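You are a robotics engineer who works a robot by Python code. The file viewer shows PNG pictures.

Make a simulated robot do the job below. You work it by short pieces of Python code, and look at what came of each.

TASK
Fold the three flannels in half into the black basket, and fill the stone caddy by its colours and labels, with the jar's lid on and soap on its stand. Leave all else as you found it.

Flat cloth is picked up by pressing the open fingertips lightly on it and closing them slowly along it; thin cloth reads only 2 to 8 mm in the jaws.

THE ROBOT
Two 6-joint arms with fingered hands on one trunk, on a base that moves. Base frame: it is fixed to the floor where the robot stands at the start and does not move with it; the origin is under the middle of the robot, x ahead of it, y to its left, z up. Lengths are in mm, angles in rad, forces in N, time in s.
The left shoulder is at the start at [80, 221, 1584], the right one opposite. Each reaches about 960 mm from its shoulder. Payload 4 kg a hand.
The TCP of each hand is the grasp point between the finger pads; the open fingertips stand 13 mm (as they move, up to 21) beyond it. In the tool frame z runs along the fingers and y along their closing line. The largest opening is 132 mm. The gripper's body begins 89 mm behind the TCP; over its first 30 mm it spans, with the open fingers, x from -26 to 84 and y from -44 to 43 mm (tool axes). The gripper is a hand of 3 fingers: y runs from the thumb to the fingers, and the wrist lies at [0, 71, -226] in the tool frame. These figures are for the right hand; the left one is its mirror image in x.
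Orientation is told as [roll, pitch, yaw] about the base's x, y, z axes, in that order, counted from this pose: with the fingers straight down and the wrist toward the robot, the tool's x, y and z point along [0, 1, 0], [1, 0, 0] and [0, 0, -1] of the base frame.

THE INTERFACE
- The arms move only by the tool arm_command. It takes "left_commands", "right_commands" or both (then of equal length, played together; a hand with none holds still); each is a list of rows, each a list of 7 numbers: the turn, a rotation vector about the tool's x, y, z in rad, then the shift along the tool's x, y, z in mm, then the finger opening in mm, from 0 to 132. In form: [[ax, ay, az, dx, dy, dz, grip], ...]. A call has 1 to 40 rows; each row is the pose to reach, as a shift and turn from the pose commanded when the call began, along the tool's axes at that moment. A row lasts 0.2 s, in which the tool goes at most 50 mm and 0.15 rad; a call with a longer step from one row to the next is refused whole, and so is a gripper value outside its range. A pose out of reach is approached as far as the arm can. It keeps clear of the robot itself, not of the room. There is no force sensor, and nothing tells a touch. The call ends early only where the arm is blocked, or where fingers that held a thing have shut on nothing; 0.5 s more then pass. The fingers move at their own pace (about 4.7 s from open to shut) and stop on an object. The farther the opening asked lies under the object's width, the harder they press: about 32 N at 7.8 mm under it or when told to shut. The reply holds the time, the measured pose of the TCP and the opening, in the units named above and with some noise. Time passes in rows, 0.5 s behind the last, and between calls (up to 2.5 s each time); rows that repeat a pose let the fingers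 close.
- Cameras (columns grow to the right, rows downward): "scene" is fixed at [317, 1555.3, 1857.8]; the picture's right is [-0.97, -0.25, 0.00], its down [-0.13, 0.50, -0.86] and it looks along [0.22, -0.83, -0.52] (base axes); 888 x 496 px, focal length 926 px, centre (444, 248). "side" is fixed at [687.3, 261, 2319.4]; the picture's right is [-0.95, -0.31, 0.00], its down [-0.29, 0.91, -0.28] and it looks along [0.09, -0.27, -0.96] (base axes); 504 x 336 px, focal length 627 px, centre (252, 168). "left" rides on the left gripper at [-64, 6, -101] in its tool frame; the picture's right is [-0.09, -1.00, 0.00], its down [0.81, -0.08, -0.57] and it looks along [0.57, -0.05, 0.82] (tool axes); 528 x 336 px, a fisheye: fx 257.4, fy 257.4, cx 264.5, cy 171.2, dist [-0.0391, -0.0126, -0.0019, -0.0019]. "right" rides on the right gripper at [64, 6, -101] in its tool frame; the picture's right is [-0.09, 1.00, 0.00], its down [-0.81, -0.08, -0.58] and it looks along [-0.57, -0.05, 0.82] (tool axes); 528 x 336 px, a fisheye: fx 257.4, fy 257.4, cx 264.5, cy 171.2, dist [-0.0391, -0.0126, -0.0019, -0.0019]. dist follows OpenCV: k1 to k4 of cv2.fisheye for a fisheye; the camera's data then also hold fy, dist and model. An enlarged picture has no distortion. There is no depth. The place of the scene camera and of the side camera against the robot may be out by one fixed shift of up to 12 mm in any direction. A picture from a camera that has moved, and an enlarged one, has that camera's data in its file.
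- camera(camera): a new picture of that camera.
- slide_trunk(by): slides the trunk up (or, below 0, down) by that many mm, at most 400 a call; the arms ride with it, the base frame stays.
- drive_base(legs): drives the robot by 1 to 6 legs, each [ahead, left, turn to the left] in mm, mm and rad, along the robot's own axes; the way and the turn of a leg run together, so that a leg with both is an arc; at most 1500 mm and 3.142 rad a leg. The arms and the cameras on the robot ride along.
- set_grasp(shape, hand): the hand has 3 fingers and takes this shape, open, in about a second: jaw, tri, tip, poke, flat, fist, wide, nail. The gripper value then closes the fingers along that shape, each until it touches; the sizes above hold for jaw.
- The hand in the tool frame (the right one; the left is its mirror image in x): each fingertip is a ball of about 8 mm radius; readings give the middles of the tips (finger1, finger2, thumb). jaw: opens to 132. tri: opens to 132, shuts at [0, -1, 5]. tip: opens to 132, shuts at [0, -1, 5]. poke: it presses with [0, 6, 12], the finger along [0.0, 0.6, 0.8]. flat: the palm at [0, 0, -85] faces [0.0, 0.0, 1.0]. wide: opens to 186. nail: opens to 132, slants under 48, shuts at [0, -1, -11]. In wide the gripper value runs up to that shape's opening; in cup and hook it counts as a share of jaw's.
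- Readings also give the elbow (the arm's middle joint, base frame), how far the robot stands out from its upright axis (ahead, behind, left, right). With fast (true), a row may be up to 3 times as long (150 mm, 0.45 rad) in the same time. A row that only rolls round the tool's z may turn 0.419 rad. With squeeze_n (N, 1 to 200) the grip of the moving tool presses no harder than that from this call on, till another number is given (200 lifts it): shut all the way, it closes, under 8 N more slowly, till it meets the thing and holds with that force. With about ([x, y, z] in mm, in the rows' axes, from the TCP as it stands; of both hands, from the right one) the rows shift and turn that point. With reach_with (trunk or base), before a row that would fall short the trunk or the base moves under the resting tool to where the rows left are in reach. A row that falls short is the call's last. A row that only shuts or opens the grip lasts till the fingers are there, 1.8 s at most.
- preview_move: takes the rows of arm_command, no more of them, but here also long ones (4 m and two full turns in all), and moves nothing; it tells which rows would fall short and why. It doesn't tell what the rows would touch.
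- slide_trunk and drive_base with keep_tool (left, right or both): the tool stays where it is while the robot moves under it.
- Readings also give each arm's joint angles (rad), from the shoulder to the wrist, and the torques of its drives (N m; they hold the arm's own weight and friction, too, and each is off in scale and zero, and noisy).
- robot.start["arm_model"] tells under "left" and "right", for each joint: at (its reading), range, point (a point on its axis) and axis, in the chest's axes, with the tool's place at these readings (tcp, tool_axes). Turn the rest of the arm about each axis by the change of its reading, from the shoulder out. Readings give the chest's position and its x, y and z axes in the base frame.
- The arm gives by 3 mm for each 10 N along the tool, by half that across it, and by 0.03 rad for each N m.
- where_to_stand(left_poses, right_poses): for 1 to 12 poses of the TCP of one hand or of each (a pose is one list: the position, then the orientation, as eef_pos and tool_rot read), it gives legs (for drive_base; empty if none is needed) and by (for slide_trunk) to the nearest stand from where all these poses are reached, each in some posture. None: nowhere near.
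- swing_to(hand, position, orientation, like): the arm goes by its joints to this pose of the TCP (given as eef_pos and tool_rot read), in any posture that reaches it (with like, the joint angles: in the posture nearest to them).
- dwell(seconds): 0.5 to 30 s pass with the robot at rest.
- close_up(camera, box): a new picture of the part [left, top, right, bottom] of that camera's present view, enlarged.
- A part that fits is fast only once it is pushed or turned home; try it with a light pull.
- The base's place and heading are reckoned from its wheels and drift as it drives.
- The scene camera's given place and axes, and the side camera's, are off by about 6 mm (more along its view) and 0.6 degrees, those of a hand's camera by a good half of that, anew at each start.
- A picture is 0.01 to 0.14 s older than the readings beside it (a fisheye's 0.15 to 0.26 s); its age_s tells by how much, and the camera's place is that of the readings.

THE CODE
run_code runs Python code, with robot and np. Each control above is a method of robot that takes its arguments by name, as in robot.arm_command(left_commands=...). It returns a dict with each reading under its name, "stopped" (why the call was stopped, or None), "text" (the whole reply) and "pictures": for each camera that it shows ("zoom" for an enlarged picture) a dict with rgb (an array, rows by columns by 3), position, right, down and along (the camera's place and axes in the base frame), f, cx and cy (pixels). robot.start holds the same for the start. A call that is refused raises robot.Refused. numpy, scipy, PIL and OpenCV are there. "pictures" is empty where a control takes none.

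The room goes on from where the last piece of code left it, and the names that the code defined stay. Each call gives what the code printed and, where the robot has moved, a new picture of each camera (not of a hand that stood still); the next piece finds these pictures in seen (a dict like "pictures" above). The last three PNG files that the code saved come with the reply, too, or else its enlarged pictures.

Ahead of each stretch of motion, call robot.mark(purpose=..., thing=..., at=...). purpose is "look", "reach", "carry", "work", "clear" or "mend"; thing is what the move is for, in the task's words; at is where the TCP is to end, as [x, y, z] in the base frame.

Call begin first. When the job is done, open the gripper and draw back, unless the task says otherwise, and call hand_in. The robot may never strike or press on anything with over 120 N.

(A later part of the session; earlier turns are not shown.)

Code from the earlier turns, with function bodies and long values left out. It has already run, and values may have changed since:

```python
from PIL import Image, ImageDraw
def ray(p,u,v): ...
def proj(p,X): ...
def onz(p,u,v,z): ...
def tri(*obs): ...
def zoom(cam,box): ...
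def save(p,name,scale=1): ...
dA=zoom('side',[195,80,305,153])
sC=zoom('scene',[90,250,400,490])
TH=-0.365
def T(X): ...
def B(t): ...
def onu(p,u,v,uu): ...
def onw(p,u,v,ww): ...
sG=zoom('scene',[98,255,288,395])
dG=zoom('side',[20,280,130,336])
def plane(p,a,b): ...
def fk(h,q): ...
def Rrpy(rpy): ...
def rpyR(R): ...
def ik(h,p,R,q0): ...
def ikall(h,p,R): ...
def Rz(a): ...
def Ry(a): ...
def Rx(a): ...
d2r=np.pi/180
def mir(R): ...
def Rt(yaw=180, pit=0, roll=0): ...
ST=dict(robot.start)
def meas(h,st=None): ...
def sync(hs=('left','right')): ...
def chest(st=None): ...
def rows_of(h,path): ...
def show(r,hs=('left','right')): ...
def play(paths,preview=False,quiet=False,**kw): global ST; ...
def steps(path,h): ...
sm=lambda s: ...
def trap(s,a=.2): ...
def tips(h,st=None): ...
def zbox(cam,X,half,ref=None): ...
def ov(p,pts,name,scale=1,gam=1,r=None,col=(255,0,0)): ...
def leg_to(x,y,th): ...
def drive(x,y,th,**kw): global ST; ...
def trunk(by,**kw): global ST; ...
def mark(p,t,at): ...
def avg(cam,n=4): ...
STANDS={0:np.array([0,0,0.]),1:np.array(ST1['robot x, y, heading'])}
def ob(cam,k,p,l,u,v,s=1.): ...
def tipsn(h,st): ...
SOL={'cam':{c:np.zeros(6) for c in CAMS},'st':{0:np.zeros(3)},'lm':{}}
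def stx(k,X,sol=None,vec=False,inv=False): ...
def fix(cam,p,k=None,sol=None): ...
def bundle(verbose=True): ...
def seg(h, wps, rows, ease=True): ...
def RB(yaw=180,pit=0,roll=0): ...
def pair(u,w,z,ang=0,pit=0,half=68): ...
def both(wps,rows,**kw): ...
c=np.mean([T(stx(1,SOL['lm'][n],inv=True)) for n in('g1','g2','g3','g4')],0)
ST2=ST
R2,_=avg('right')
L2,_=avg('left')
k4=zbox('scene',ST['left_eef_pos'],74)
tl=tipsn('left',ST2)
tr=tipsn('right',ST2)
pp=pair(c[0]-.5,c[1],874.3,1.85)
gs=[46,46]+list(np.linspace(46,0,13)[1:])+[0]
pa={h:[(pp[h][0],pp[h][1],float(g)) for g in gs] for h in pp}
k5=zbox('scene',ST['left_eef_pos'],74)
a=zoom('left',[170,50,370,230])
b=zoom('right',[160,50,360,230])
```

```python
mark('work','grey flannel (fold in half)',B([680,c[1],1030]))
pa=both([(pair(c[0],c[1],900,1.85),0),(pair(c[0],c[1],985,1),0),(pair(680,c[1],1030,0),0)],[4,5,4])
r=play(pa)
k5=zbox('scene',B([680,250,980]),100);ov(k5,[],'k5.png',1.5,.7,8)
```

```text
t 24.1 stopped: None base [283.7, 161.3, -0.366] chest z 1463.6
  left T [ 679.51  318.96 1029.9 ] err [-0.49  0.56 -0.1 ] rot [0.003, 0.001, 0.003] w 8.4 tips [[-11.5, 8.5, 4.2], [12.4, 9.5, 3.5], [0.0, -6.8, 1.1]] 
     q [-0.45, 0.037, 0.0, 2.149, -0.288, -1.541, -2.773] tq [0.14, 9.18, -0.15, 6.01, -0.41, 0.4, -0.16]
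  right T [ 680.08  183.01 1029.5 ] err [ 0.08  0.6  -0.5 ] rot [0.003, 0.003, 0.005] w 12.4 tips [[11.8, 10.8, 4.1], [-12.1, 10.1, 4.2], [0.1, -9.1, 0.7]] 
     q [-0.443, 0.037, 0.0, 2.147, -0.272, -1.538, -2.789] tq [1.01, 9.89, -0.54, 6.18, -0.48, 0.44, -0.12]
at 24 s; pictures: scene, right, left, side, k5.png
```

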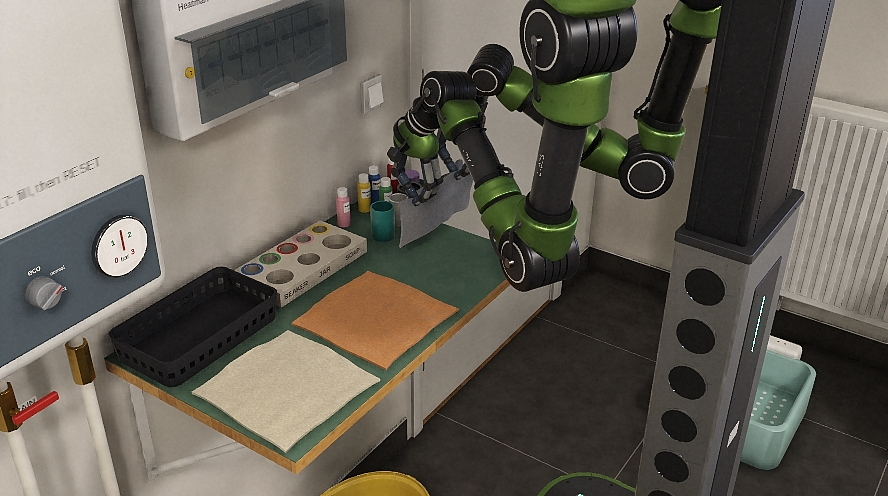

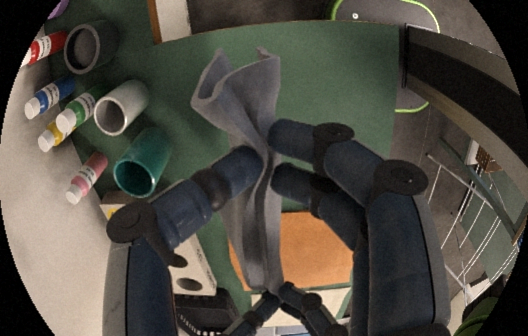

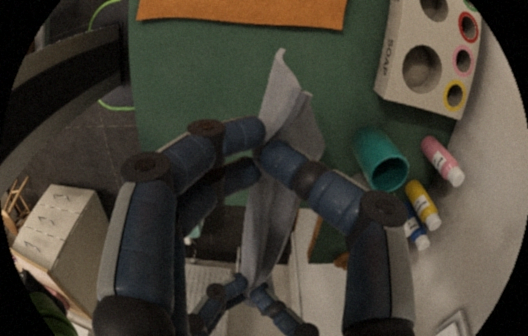

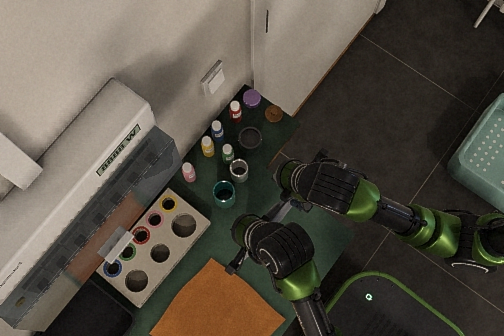

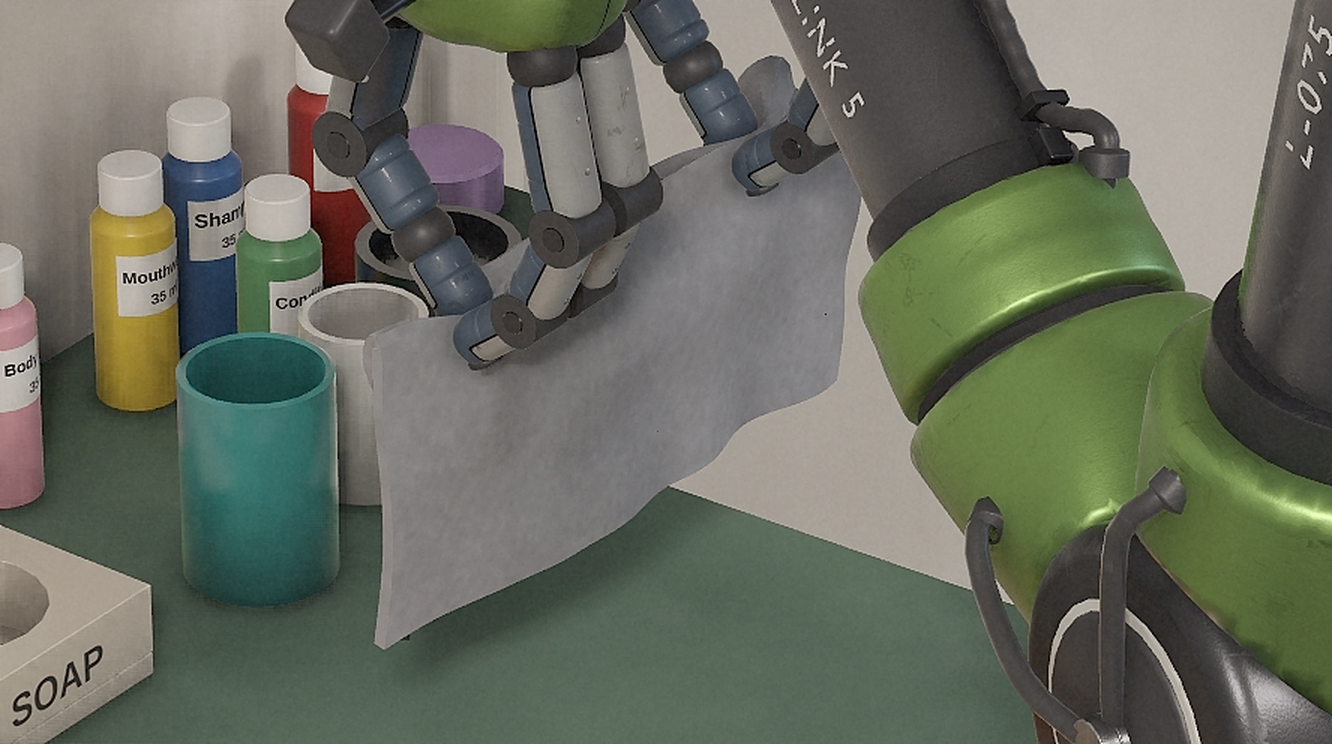

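```python
k=fix('scene',k5)
for u,v in ((385,648),(368,338),(838,380)): print([T(onu(k,u/1.5,v/1.5,uu)) for uu in (680,690)])
g=fix('scene',sG);d=fix('side',dG)
for z in (910,914,918,922):
    print(z,[T(onz(g,u,v,z))[:2] for u,v in ((350,160),(600,62),(560,270),(250,333))], T(onz(d,850/2,330/2,z))[:2],T(onz(d,975/2,640/2,z))[:2])
print('bottom',[T(onz(g,u,v,861))[:2] for u,v in ((560,349),(270,422))])
print('table back left',T(onz(fix('scene',sC),153,224,861)),T(onz(fix('side',dA),228.5,18,861)))
sG2=zoom('scene',[100,258,285,392]);
def rrect(u0,u1,w0,w1,z,r=20,n=6):
    out=[]
    for (cu,cw,a0) in ((u1-r,w1-r,0),(u0+r,w1-r,90),(u0+r,w0+r,180),(u1-r,w0+r,270)):
        for a in np.linspace(a0,a0+90,n): out.append(B([cu+r*np.cos(a*d2r),cw+r*np.sin(a*d2r),z]))
    return out
def poly(p,lines,name,scale=1,gam=1):
    a=(np.clip(p['rgb']/255.,0,1)**gam*255).astype(np.uint8)
    im=Image.fromarray(a).resize((int(a.shape[1]*scale),int(a.shape[0]*scale)),Image.LANCZOS);d=ImageDraw.Draw(im)
    for L,col in zip(lines,[(255,0,0),(0,255,0),(0,200,255),(255,255,0),(255,0,255)]*9):
        d.line([tuple(proj(p,X)*scale) for X in list(L)+[L[0]]],fill=col)
    im.save(name)
poly(fix('scene',sG2),[rrect(785,947,590,858,917),rrect(793,939,598,850,917,14)],'a.png',1.8,.45)
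```

```text
[array([680.  , 368.07, 937.19]), array([690.  , 355.38, 927.42])]
[array([ 680.  ,  373.53, 1040.25]), array([ 690.  ,  360.9 , 1031.58])]
[array([680.  , 136.52, 922.94]), array([690.  , 121.35, 913.02])]
910 [array([935.73, 725.06]), array([901.95, 586.15]), array([781.22, 727.36]), array([860.65, 847.37])] [858.65 591.75] [786.92 626.51]
914 [array([930.67, 728.59]), array([897.03, 590.27]), array([776.81, 730.88]), array([855.9 , 850.38])] [857.77 591.45] [786.25 626.11]
918 [array([925.61, 732.12]), array([892.11, 594.38]), array([772.41, 734.4 ]), array([851.16, 853.39])] [856.9  591.15] [785.57 625.71]
922 [array([920.54, 735.65]), array([887.2, 598.5]), array([768.  , 737.92]), array([846.42, 856.4 ])] [856.02 590.85] [784.9  625.31]
bottom [array([786.85, 729.42]), array([855.35, 849.62])]
table back left [944.3  862.03 861.  ] [969.19  -5.71 861.  ]
at 26 s; pictures: a.png
```

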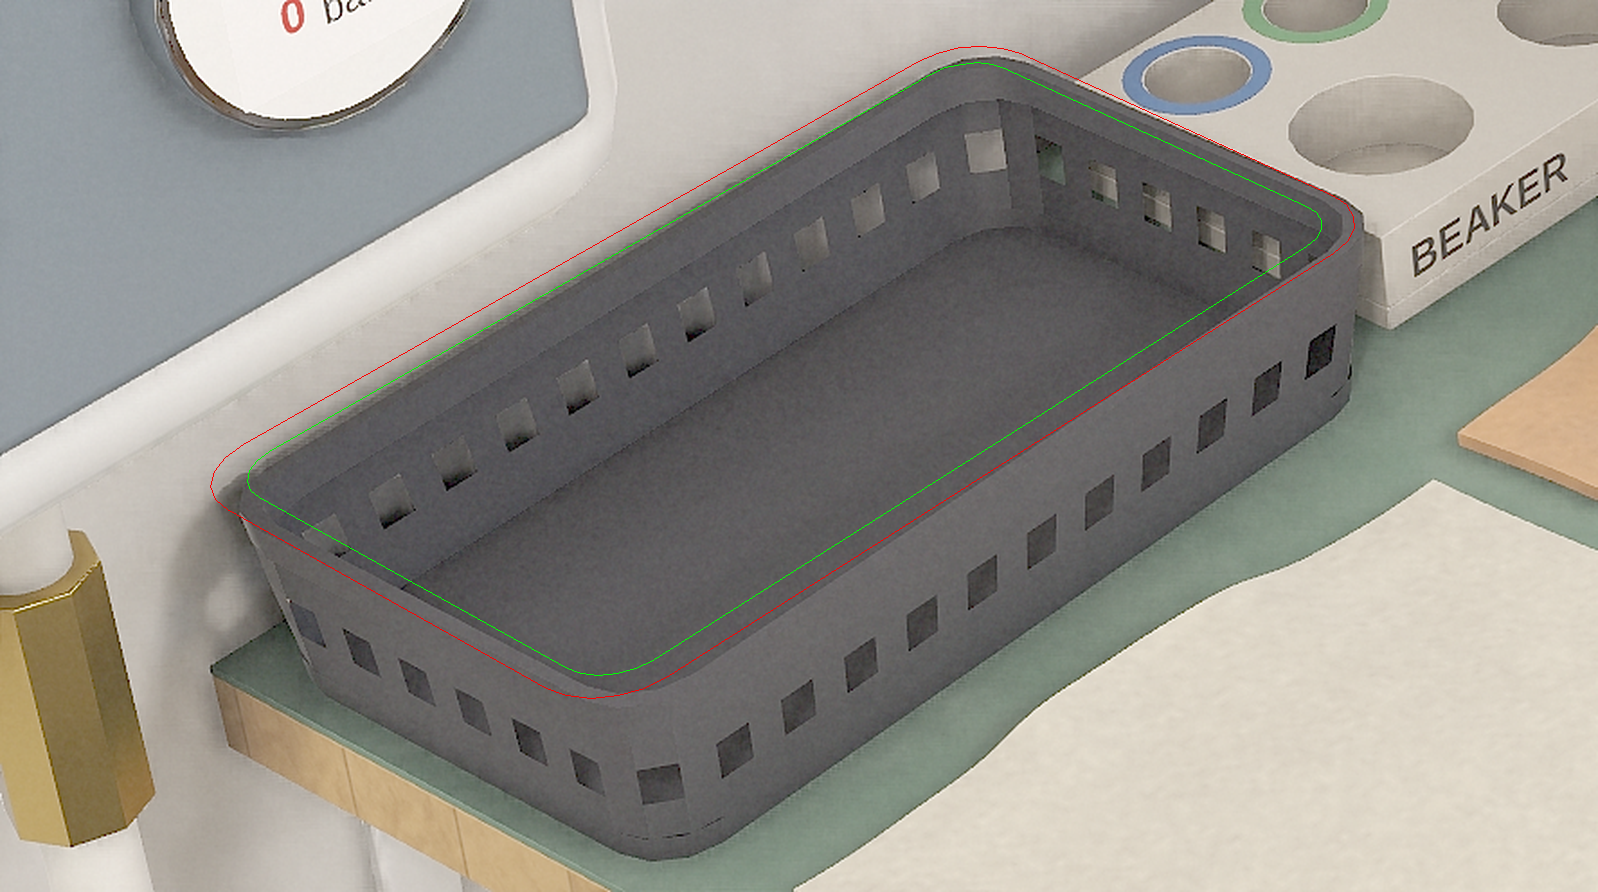

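```python
p,R=meas('left')
for n,(u,v,dw) in dict(ball=(465,285,0),dj=(422,235,0),mj=(340,145,11),fdj=(513,322,21),fmj=(552,240,22),fbase=(540,65,12)).items():
    X=onw(k,u/1.5,v/1.5,T(stx(1,p))[1]+dw);print(n,R.T@(stx(1,X,inv=True)-p))
mark('carry','grey flannel',B([680,722,1030]))
b=B([210,720,0]);r=drive(b[0],b[1],TH)
ST3=ST;STANDS[2]=np.array(ST['robot x, y, heading'])
```

```text
ball [ 0.02 -6.74 -2.79]
dj [  0.06 -21.97 -14.07]
mj [-10.91 -42.36 -40.91]
fdj [-21.13  25.92 -10.24]
fmj [-22.24  40.19 -40.7 ]
fbase [-12.29  28.82 -86.7 ]
t 29.1 stopped: None base [454.8, 587.5, -0.365] chest z 1463.6
  left T [ 685.21  779.75 1029.5 ] err [0. 0. 0.] rot [0.0, 0.0, 0.0] w 8.4 tips [[-11.5, 8.5, 4.2], [12.4, 9.5, 3.5], [0.0, -6.8, 1.1]] 
     q [-0.454, 0.038, 0.0, 2.147, -0.29, -1.541, -2.77] tq [-0.6, 9.95, 0.03, 6.0, -0.46, 0.51, -0.11]
  right T [ 685.98  644.09 1029.6 ] err [0. 0. 0.] rot [0.0, 0.0, 0.0] w 12.4 tips [[11.8, 10.8, 4.1], [-12.1, 10.1, 4.2], [0.1, -9.1, 0.7]] 
     q [-0.442, 0.037, 0.0, 2.147, -0.271, -1.536, -2.791] tq [1.87, 8.68, -0.67, 6.6, -0.4, 0.54, -0.16]
at 29 s; pictures: scene, right, left, side
```

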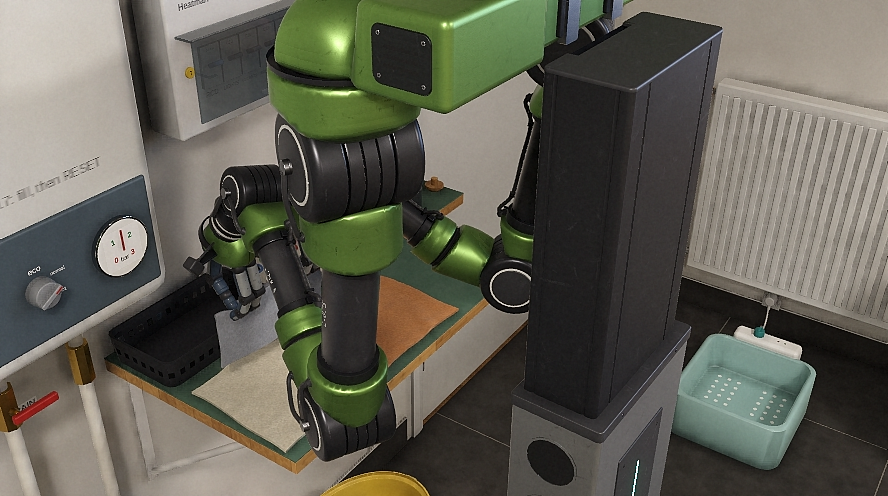

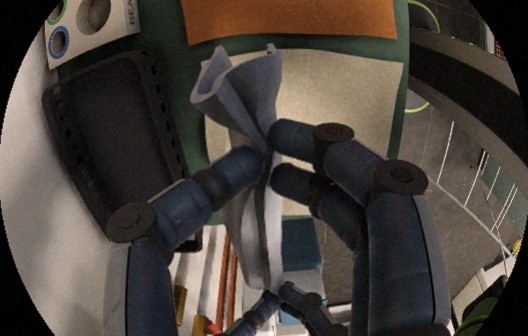

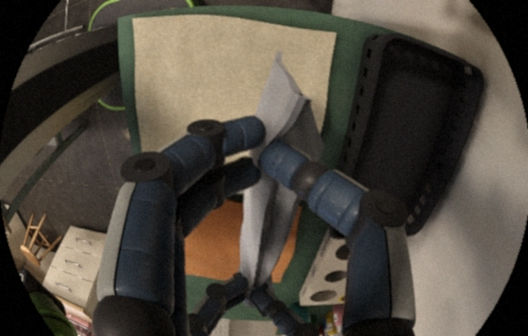

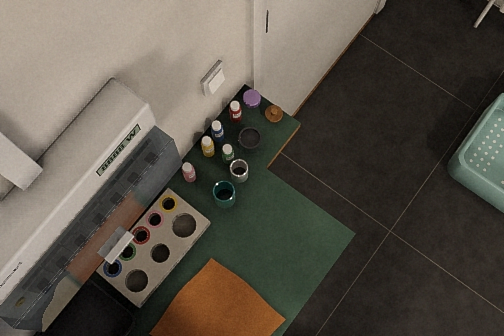

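```python
R3,_=avg('right');L3,_=avg('left')
SOL['st'][2]=SOL['st'][1].copy()
LM=SOL['lm']
names=['b1','b2','b3','b4','o1','o4','hb','hg','c3','hbeaker']
ov(fix('right',R3,2),[LM[n] for n in names],'a.png',3,.55,1.5);ov(fix('left',L3,2),[LM[n] for n in names],'b.png',3,.55,1.5)
print(ST['left_elbow'],T(ST['left_elbow']))
```

```text
[643.0, 726.0, 1090.0] [ 341.5   907.69 1090.  ]
at 30 s; pictures: a.png, b.png
```

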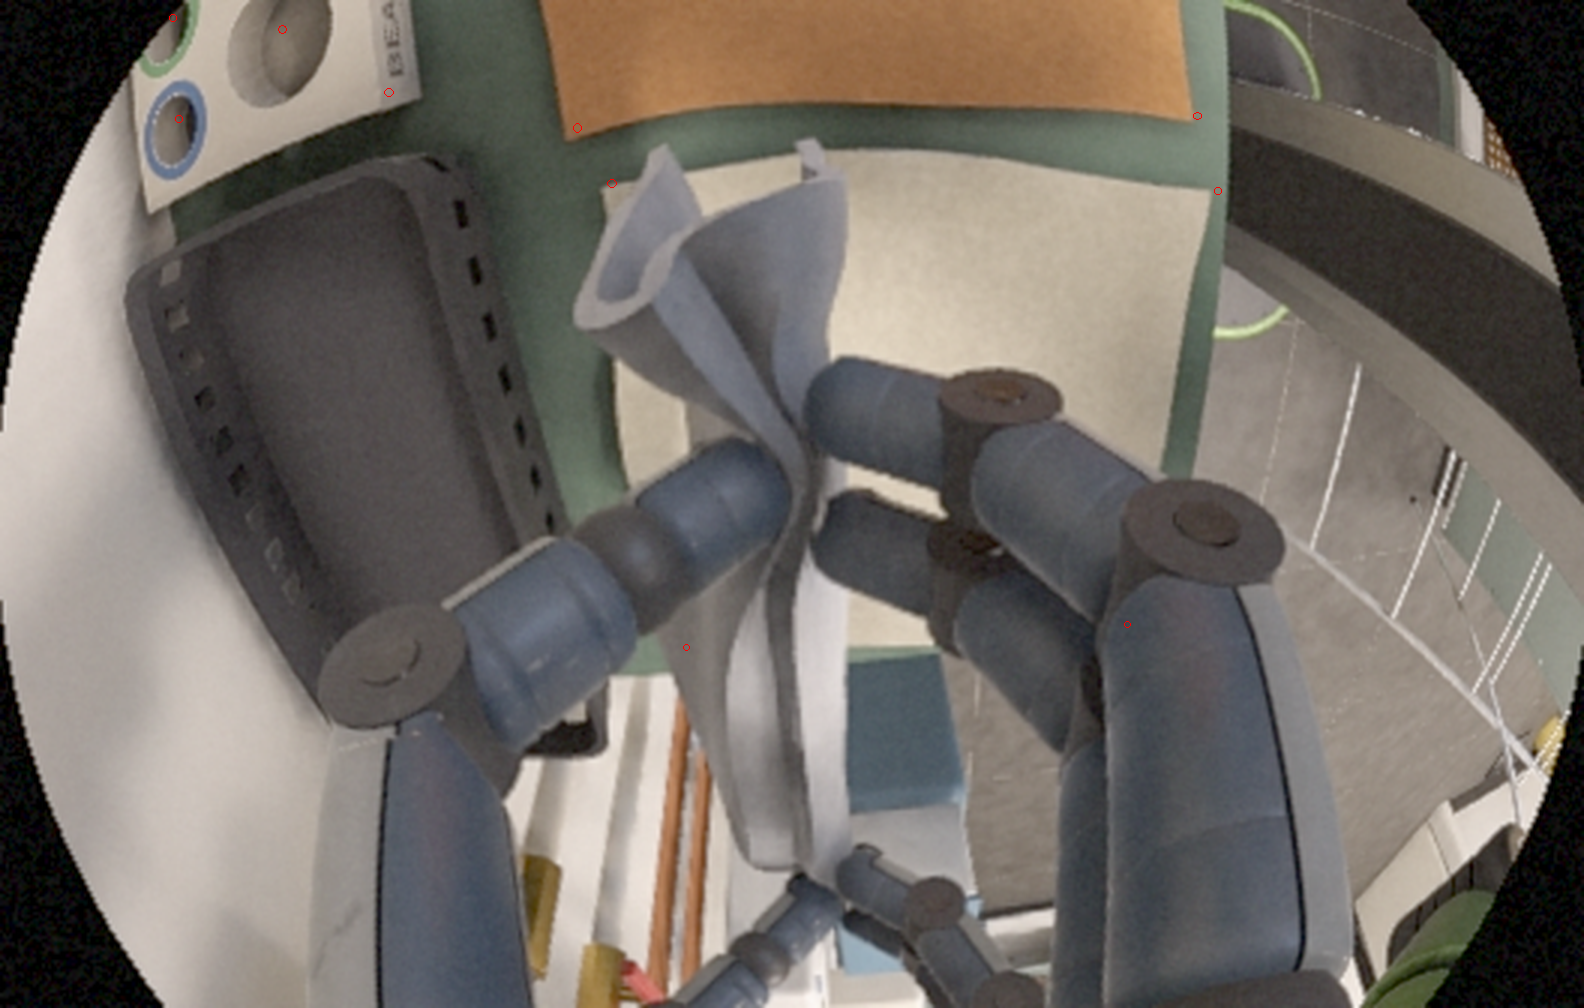

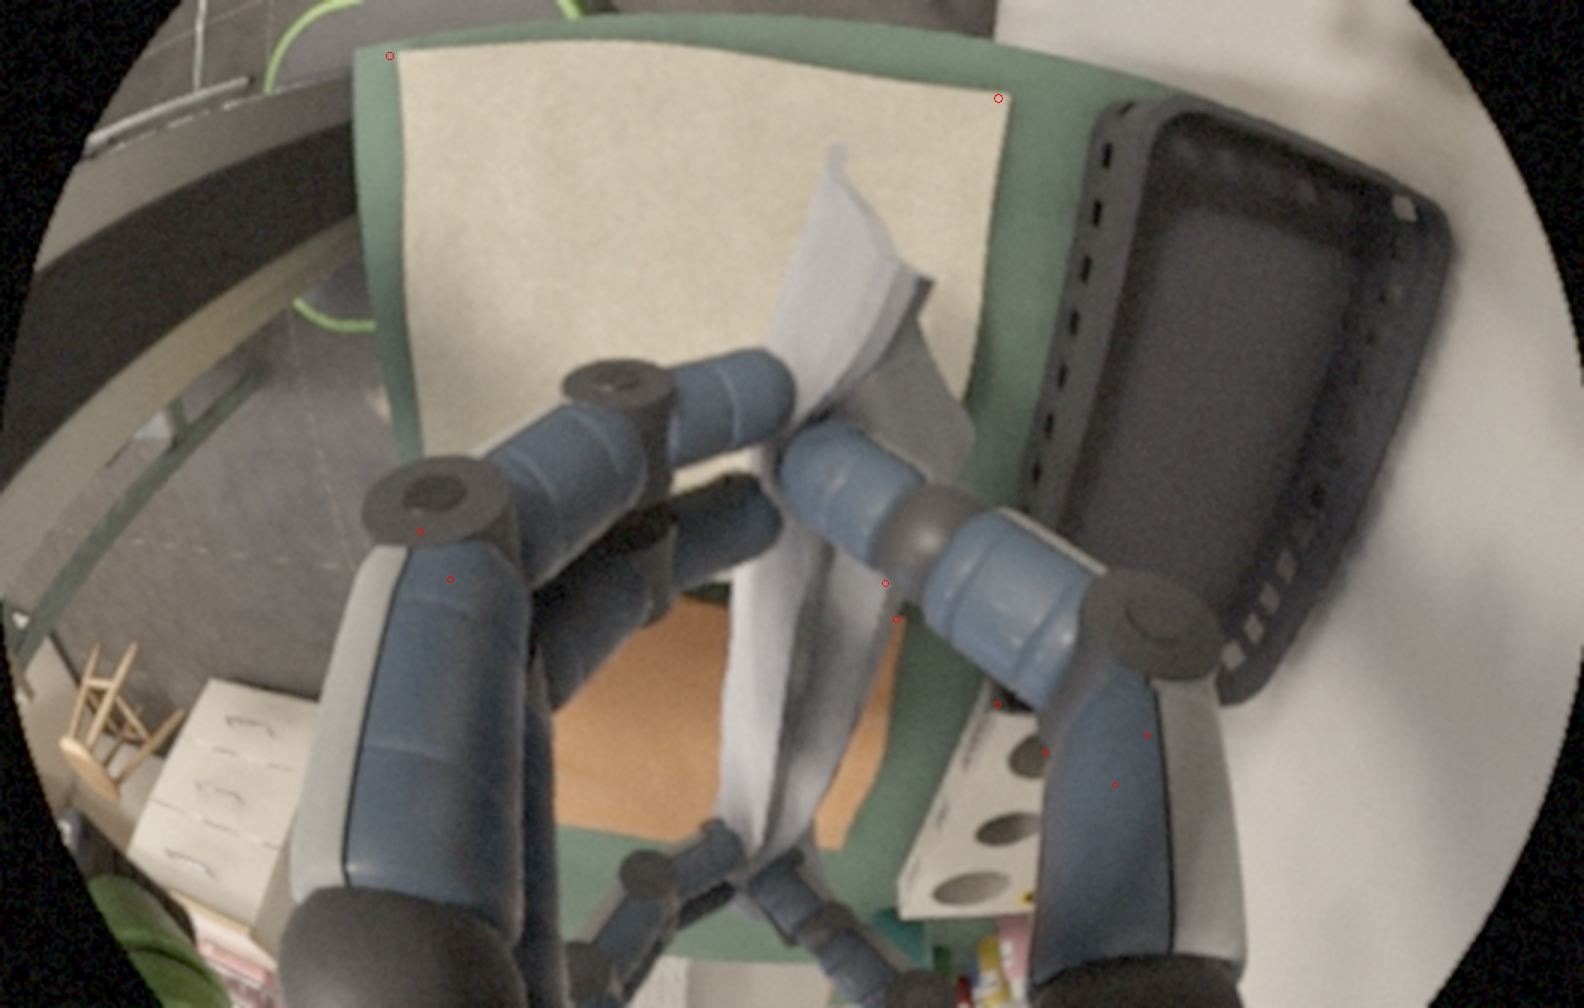

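```python
for n,(u,v) in dict(o1=(566,141),o4=(1192,121),b2=(602,187),b3=(1211,193),hb=(175,130),c3=(384,107)).items(): ob('right',2,R3,n,u/3,v/3,.7)
for n,(u,v) in dict(b4=(397,52),b1=(1009,94),o1=(907,615),o2=(838,848),c2=(901,917)).items(): ob('left',2,L3,n,u/3,v/3,.7)
bundle();LM=SOL['lm']
def rrect2(cu,cw,hu,hw,z,ang,r=20):
    a=ang*d2r;out=[]
    for X in rrect(-hu,hu,-hw,hw,0,r): out.append(B([cu,cw,z])+Rz(a)@X)
    return out
BK=(856.5,722,914,1.3)
Ls=[rrect2(BK[0],BK[1],78,132,BK[2],BK[3]),rrect2(BK[0],BK[1],72,126,BK[2],BK[3],14),rrect2(BK[0],BK[1],67,121,864,BK[3],14)]
poly(fix('right',R3,2),Ls,'a.png',3,.5);poly(fix('left',L3,2),Ls,'b.png',3,.5);poly(fix('scene',sG2),Ls,'c.png',1.5,.45)
```

```text
rms 0.6302640019497401 [('left', 1, 'g4', [-3.0, 0.8]), ('left', 1, 'hsoap', [3.1, 0.1]), ('left', 1, 'tcorner', [-1.5, 2.4]), ('left', 1, 'c2', [-1.8, -2.3])]
scene [ 4.26 -1.21 10.45] [-2.41  4.18 -8.25]
side [ 1.9  -2.69  3.73] [-3.9  -1.58 -1.71]
right [ 0.48 -2.05  5.37] [1.07 4.45 0.75]
left [-1.48  2.78 -1.72] [-4.6   6.78  5.43]
{0: [0.0, 0.0, 0.0], 1: [0.8, 2.0, -0.0], 2: [-2.2, 1.5, -2.3]} {'cloth': np.float64(866.0115098365058), 'table': np.float64(860.5289393323), 'caddy': np.float64(893.1371176411319)}
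sd z [0.66 0.89 0.87]
at 30 s; pictures: a.png, b.png, c.png
```

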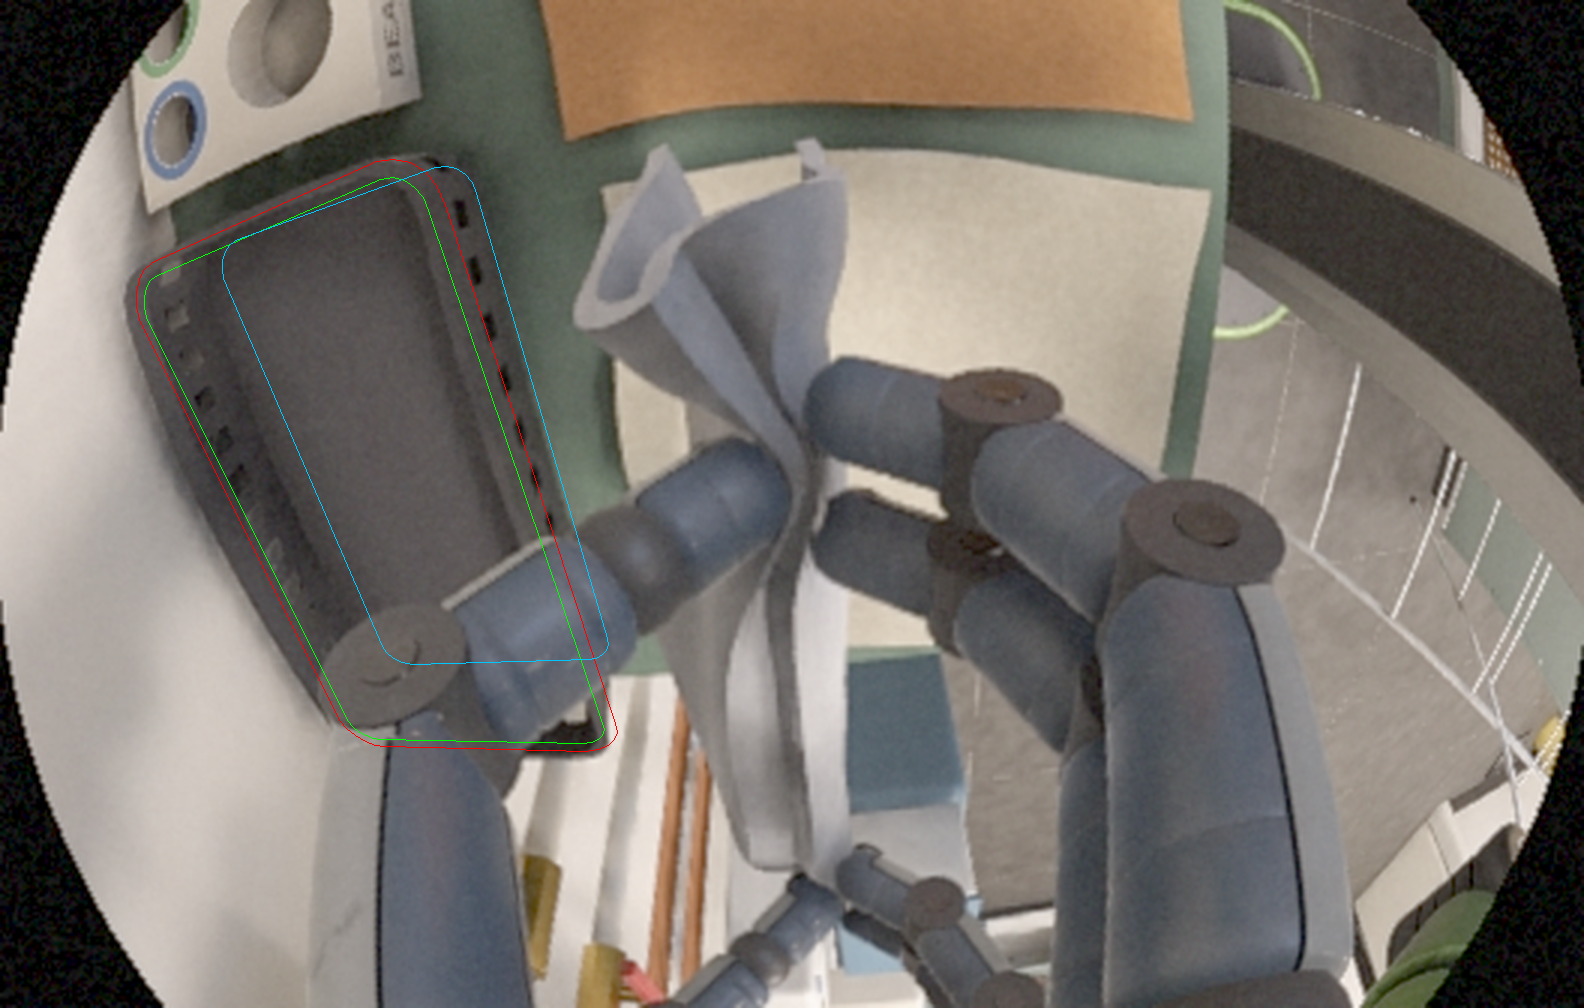

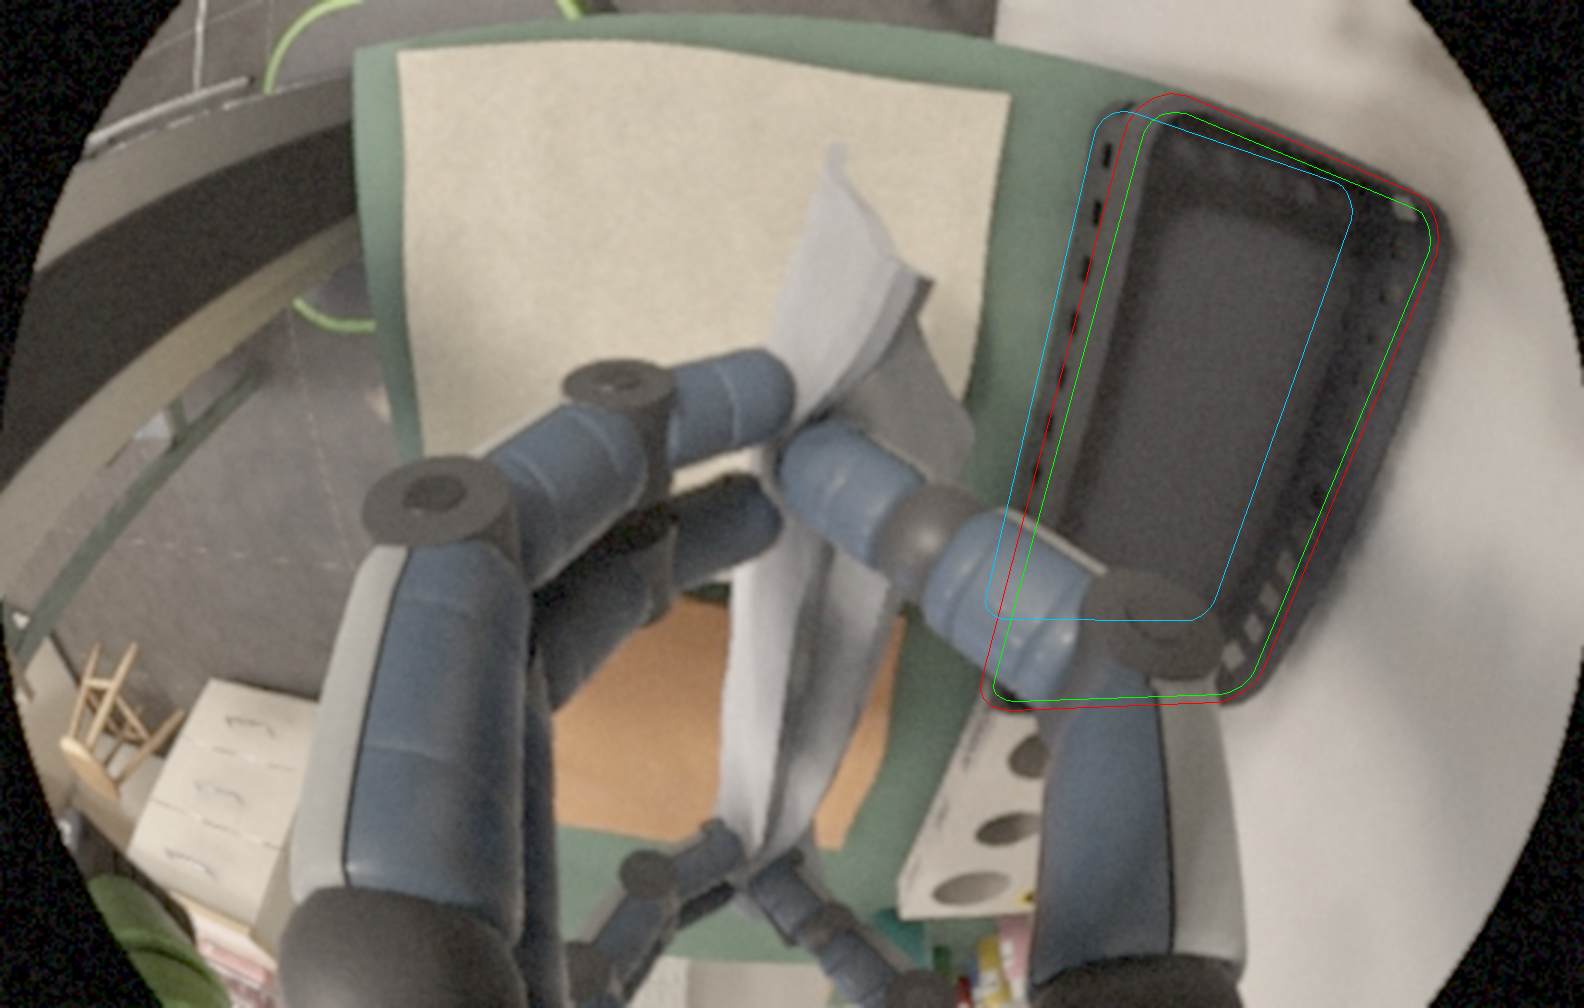

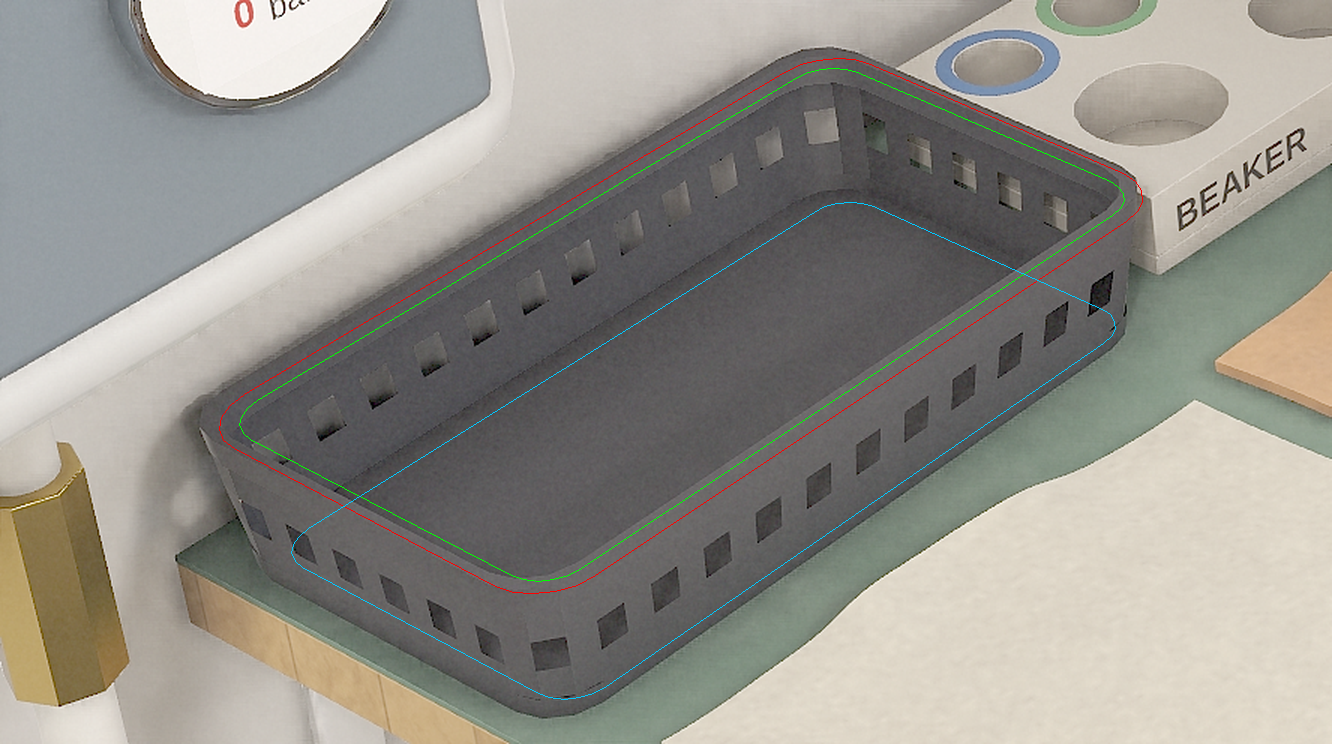

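```python
BK=(861,722,915,1.3)
def odo(k,u,w,z): return T(stx(k,B([u,w,z]),inv=True))
def laypath(k,dz=0,du=0,dw=0,half=68):
    o=odo(k,BK[0],BK[1],0);u0=o[0]+du;w0=o[1]+dw;a=BK[3]-SOL['st'][k][2]/d2r
    wp=[(-118,995,0),(-48,978,9),(4,942+dz*.5,20),(32,911+dz,28),(42,890+dz,30)]
    return [(pair(u0+d,w0,z,a,pit,half),0) for d,z,pit in wp]
wp=laypath(2)
pa=both(wp,[4,4,4,4,4])
print(steps(pa['left'],'left'));play(pa,preview=True)
mark('carry','grey flannel',(wp[-1][0]['left'][0]+wp[-1][0]['right'][0])/2)
r=play(pa)
k5=zoom('scene',[100,258,285,392]);ov(k5,[],'k5.png',1.5,.55)
```

```text
(np.float64(22.664541019361117), 0.05092650331343564)
every row is in reach
left fingertips at the last pose, as now bent (base frame): [[1125.0, 427.0, 883.0], [1116.0, 404.0, 883.0], [1132.0, 412.0, 893.0]]
right fingertips at the last pose, as now bent (base frame): [[1069.0, 277.0, 881.0], [1078.0, 299.0, 882.0], [1088.0, 283.0, 894.0]]
t 35.5 stopped: None base [455.0, 587.9, -0.365] chest z 1463.6
  left T [903.14 789.06 890.8 ] err [-0.67 -1.83  0.8 ] rot [0.002, -0.002, 0.001] w 8.2 tips [[-11.5, 8.5, 4.2], [11.8, 7.5, 4.4], [0.0, -6.8, 1.1]] 
     q [-0.328, 0.213, 0.0, 1.314, -0.831, -0.459, -2.243] tq [0.48, 12.45, -0.25, 7.08, -0.61, 0.11, -0.31]
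  right T [907.33 652.88 890.2 ] err [ 0.11 -2.05  0.2 ] rot [0.002, -0.001, 0.005] w 11.2 tips [[11.9, 9.7, 3.0], [-12.0, 8.5, 2.9], [0.6, -9.4, 1.6]] 
     q [-0.347, 0.237, 0.0, 1.279, -0.787, -0.424, -2.288] tq [2.39, 13.31, 0.29, 7.83, -0.5, 0.36, -0.29]
at 35 s; pictures: scene, right, left, side, k5.png
```

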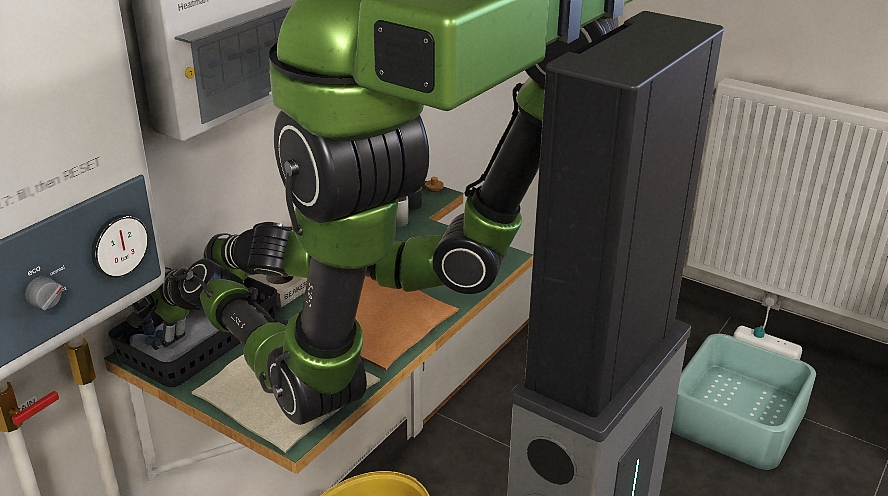

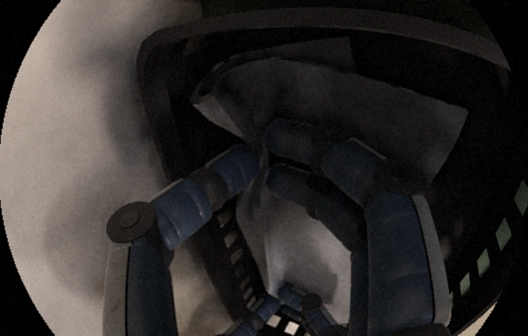

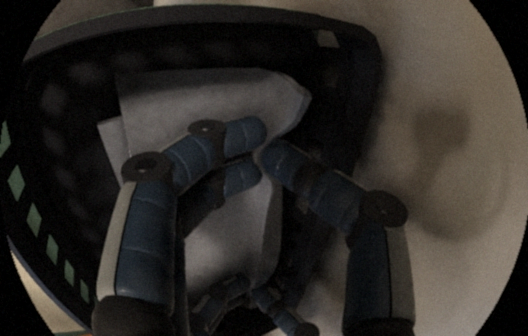

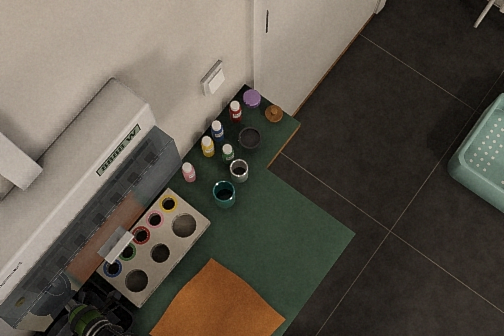

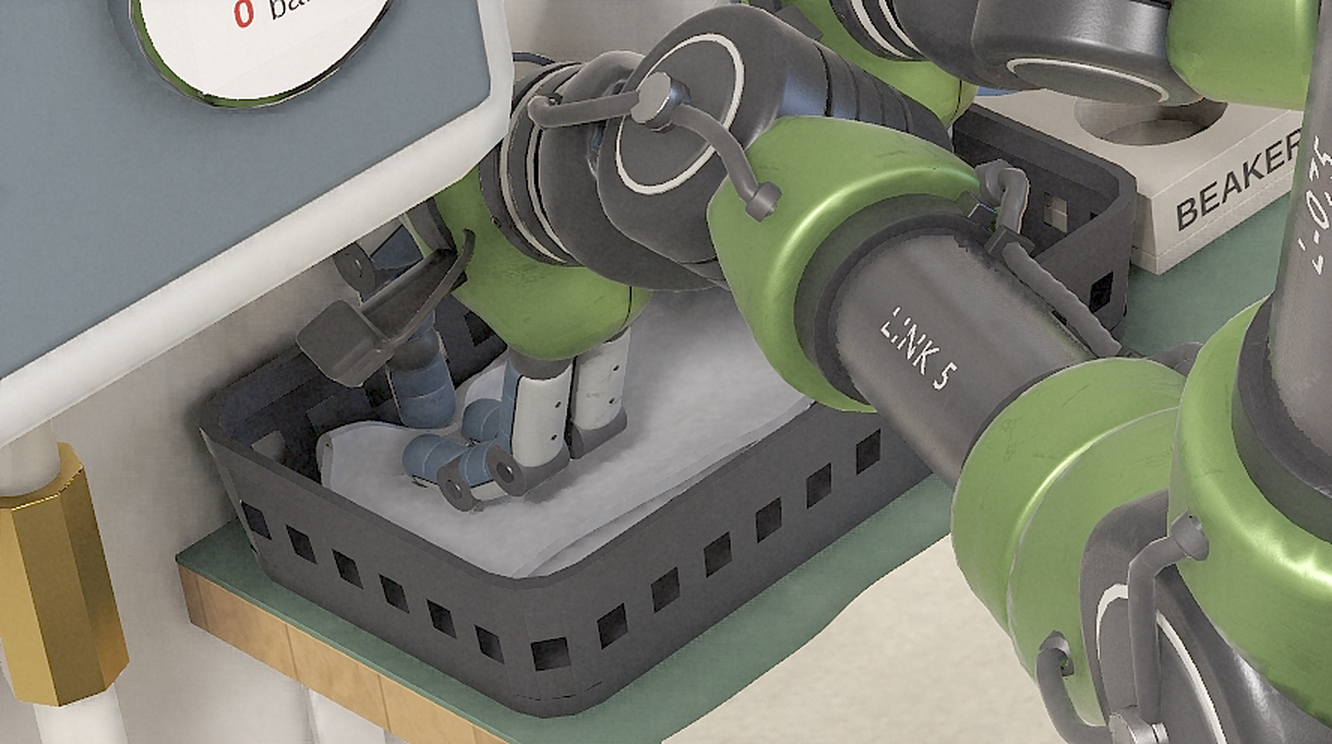

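```python
R4,_=avg('right',6);L4,_=avg('left',6)
Ls=[rrect2(BK[0],BK[1],72,126,BK[2],BK[3],14),rrect2(BK[0],BK[1],69,122,864,BK[3],14)]
poly(fix('right',R4,2),Ls,'a.png',2.5,.42);poly(fix('left',L4,2),Ls,'b.png',2.5,.42)
for n,(cam,p,u,v,z) in dict(lt=('left',L4,116,75,874),lb=('left',L4,97,124,869),rt=('right',R4,468,112,874),rb=('right',R4,351,38,869)).items(): print(n,T(onz(fix(cam,p,2),u,v,z)))
```

```text
lt [838.03 830.39 874.  ]
lb [826.77 809.65 869.  ]
rt [823.48 615.02 874.  ]
rb [873.79 597.74 869.  ]
at 35 s; pictures: a.png, b.png
```

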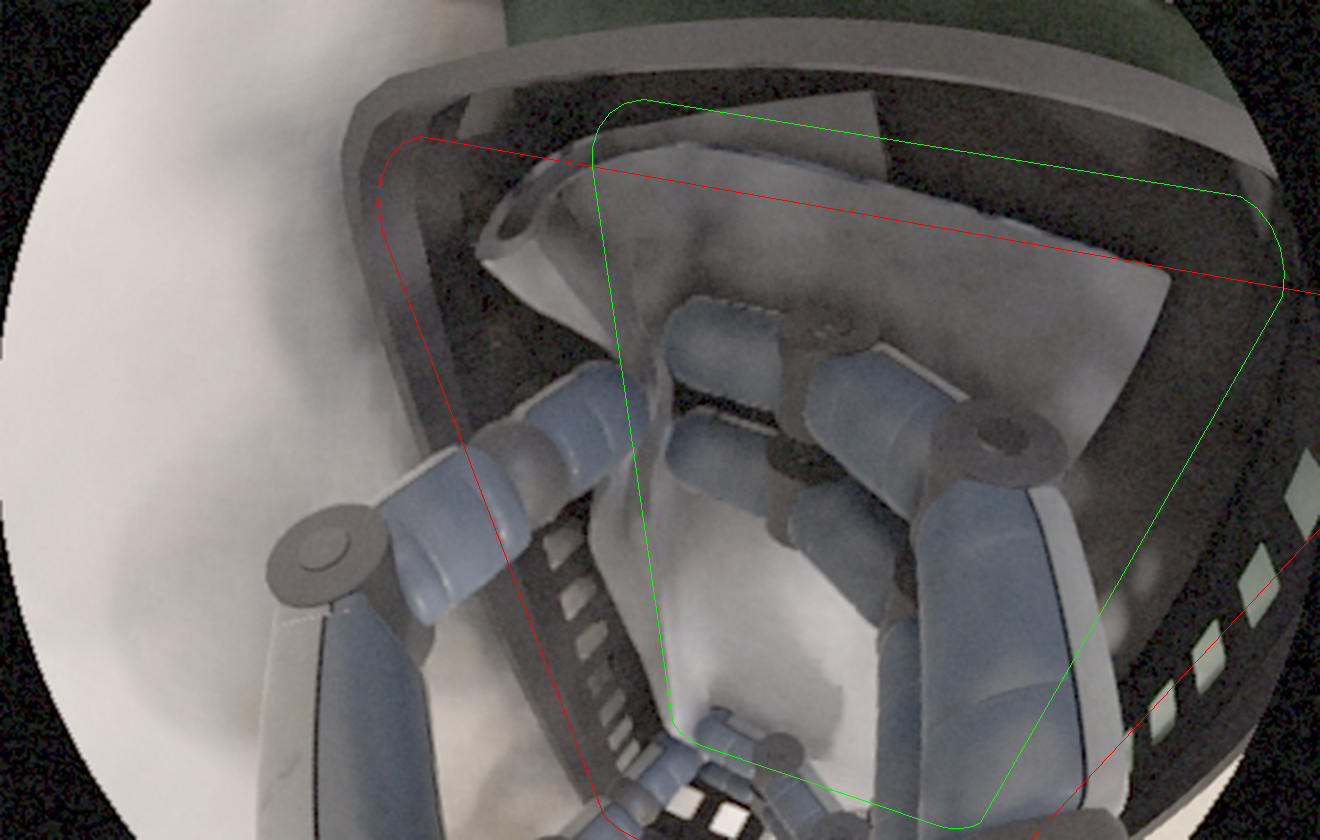

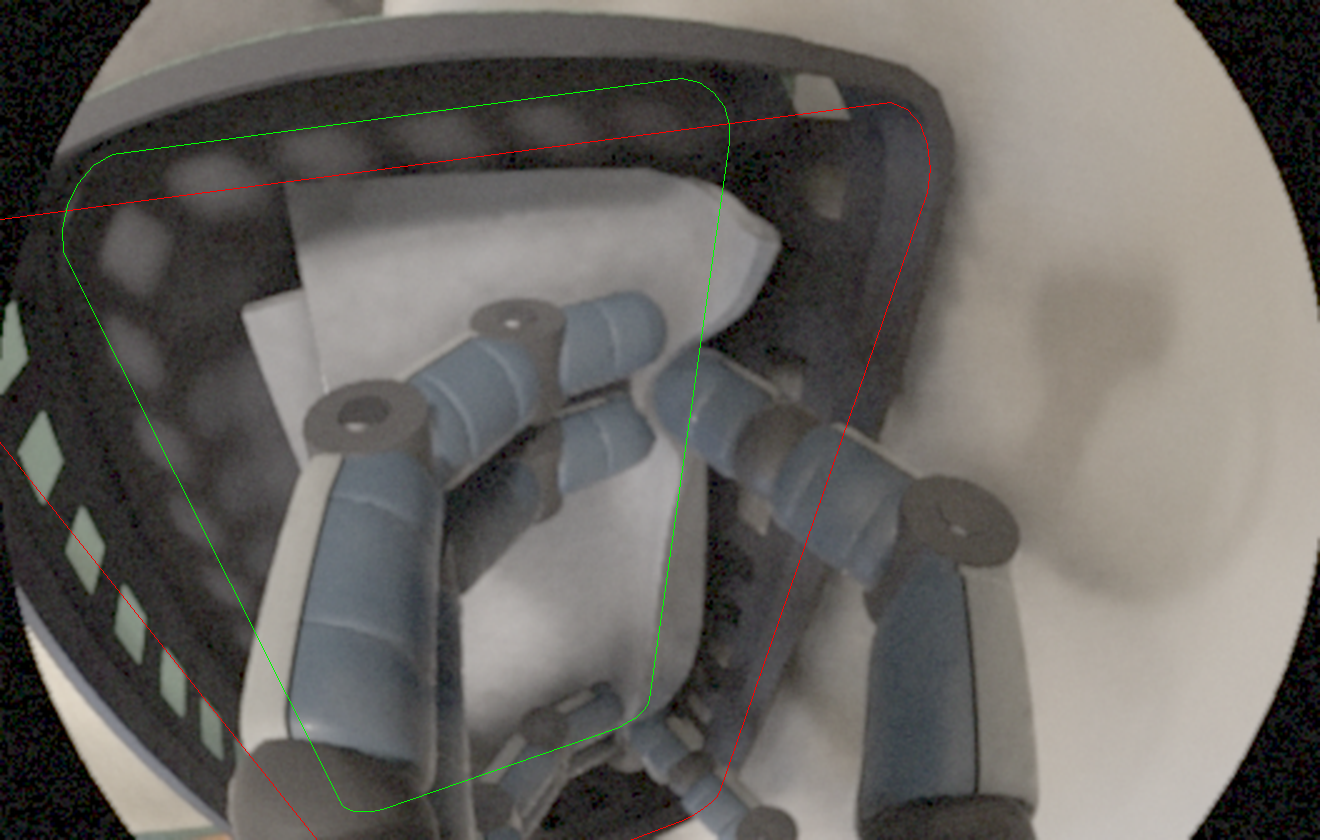

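```python
def bpath(k,wp,du=0,dw=0,half=68,da=0):
    o=odo(k,BK[0],BK[1],0);a=BK[3]-SOL['st'][k][2]/d2r+da
    return [(pair(o[0]+du+(w[0]-BK[0]),o[1]+dw,w[1],a,w[2],half),w[3] if len(w)>3 else 0) for w in wp]
def mid(w): return (w[0]['left'][0]+w[0]['right'][0])/2
wp=bpath(2,[(868,945,24),(835,980,18),(783,980,15)],dw=3)
pa=both(wp,[4,3,4])
mark('mend','grey flannel',mid(wp[-1]))
r=play(pa)
R4,_=avg('right',4);L4,_=avg('left',4)
ov(R4,[],'a.png',2.5,.5);ov(L4,[],'b.png',2.5,.5)
k5=zoom('scene',[100,258,285,392]);ov(k5,[],'k5.png',1.5,.55)
```

```text
t 38.1 stopped: None base [455.0, 587.9, -0.365] chest z 1463.6
  left T [783.73 791.71 979.9 ] err [-0.08 -2.18 -0.1 ] rot [0.003, -0.005, -0.001] w 8.1 tips [[-11.5, 8.5, 4.2], [11.8, 7.5, 4.4], [0.0, -6.8, 1.1]] 
     q [-0.38, 0.045, 0.0, 1.899, -0.386, -1.052, -2.707] tq [0.77, 10.57, -0.46, 7.45, -0.71, 0.48, -0.3]
  right T [787.26 655.28 979.9 ] err [ 0.05 -2.65 -0.1 ] rot [0.004, -0.004, -0.0] w 10.8 tips [[12.0, 9.8, 3.8], [-12.0, 9.2, 3.9], [0.6, -9.4, 1.6]] 
     q [-0.419, 0.073, 0.0, 1.866, -0.368, -1.044, -2.714] tq [1.95, 10.67, -0.4, 7.95, -0.59, 0.55, -0.22]
at 38 s; pictures: scene, right, left, side, a.png, b.png, k5.png
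```

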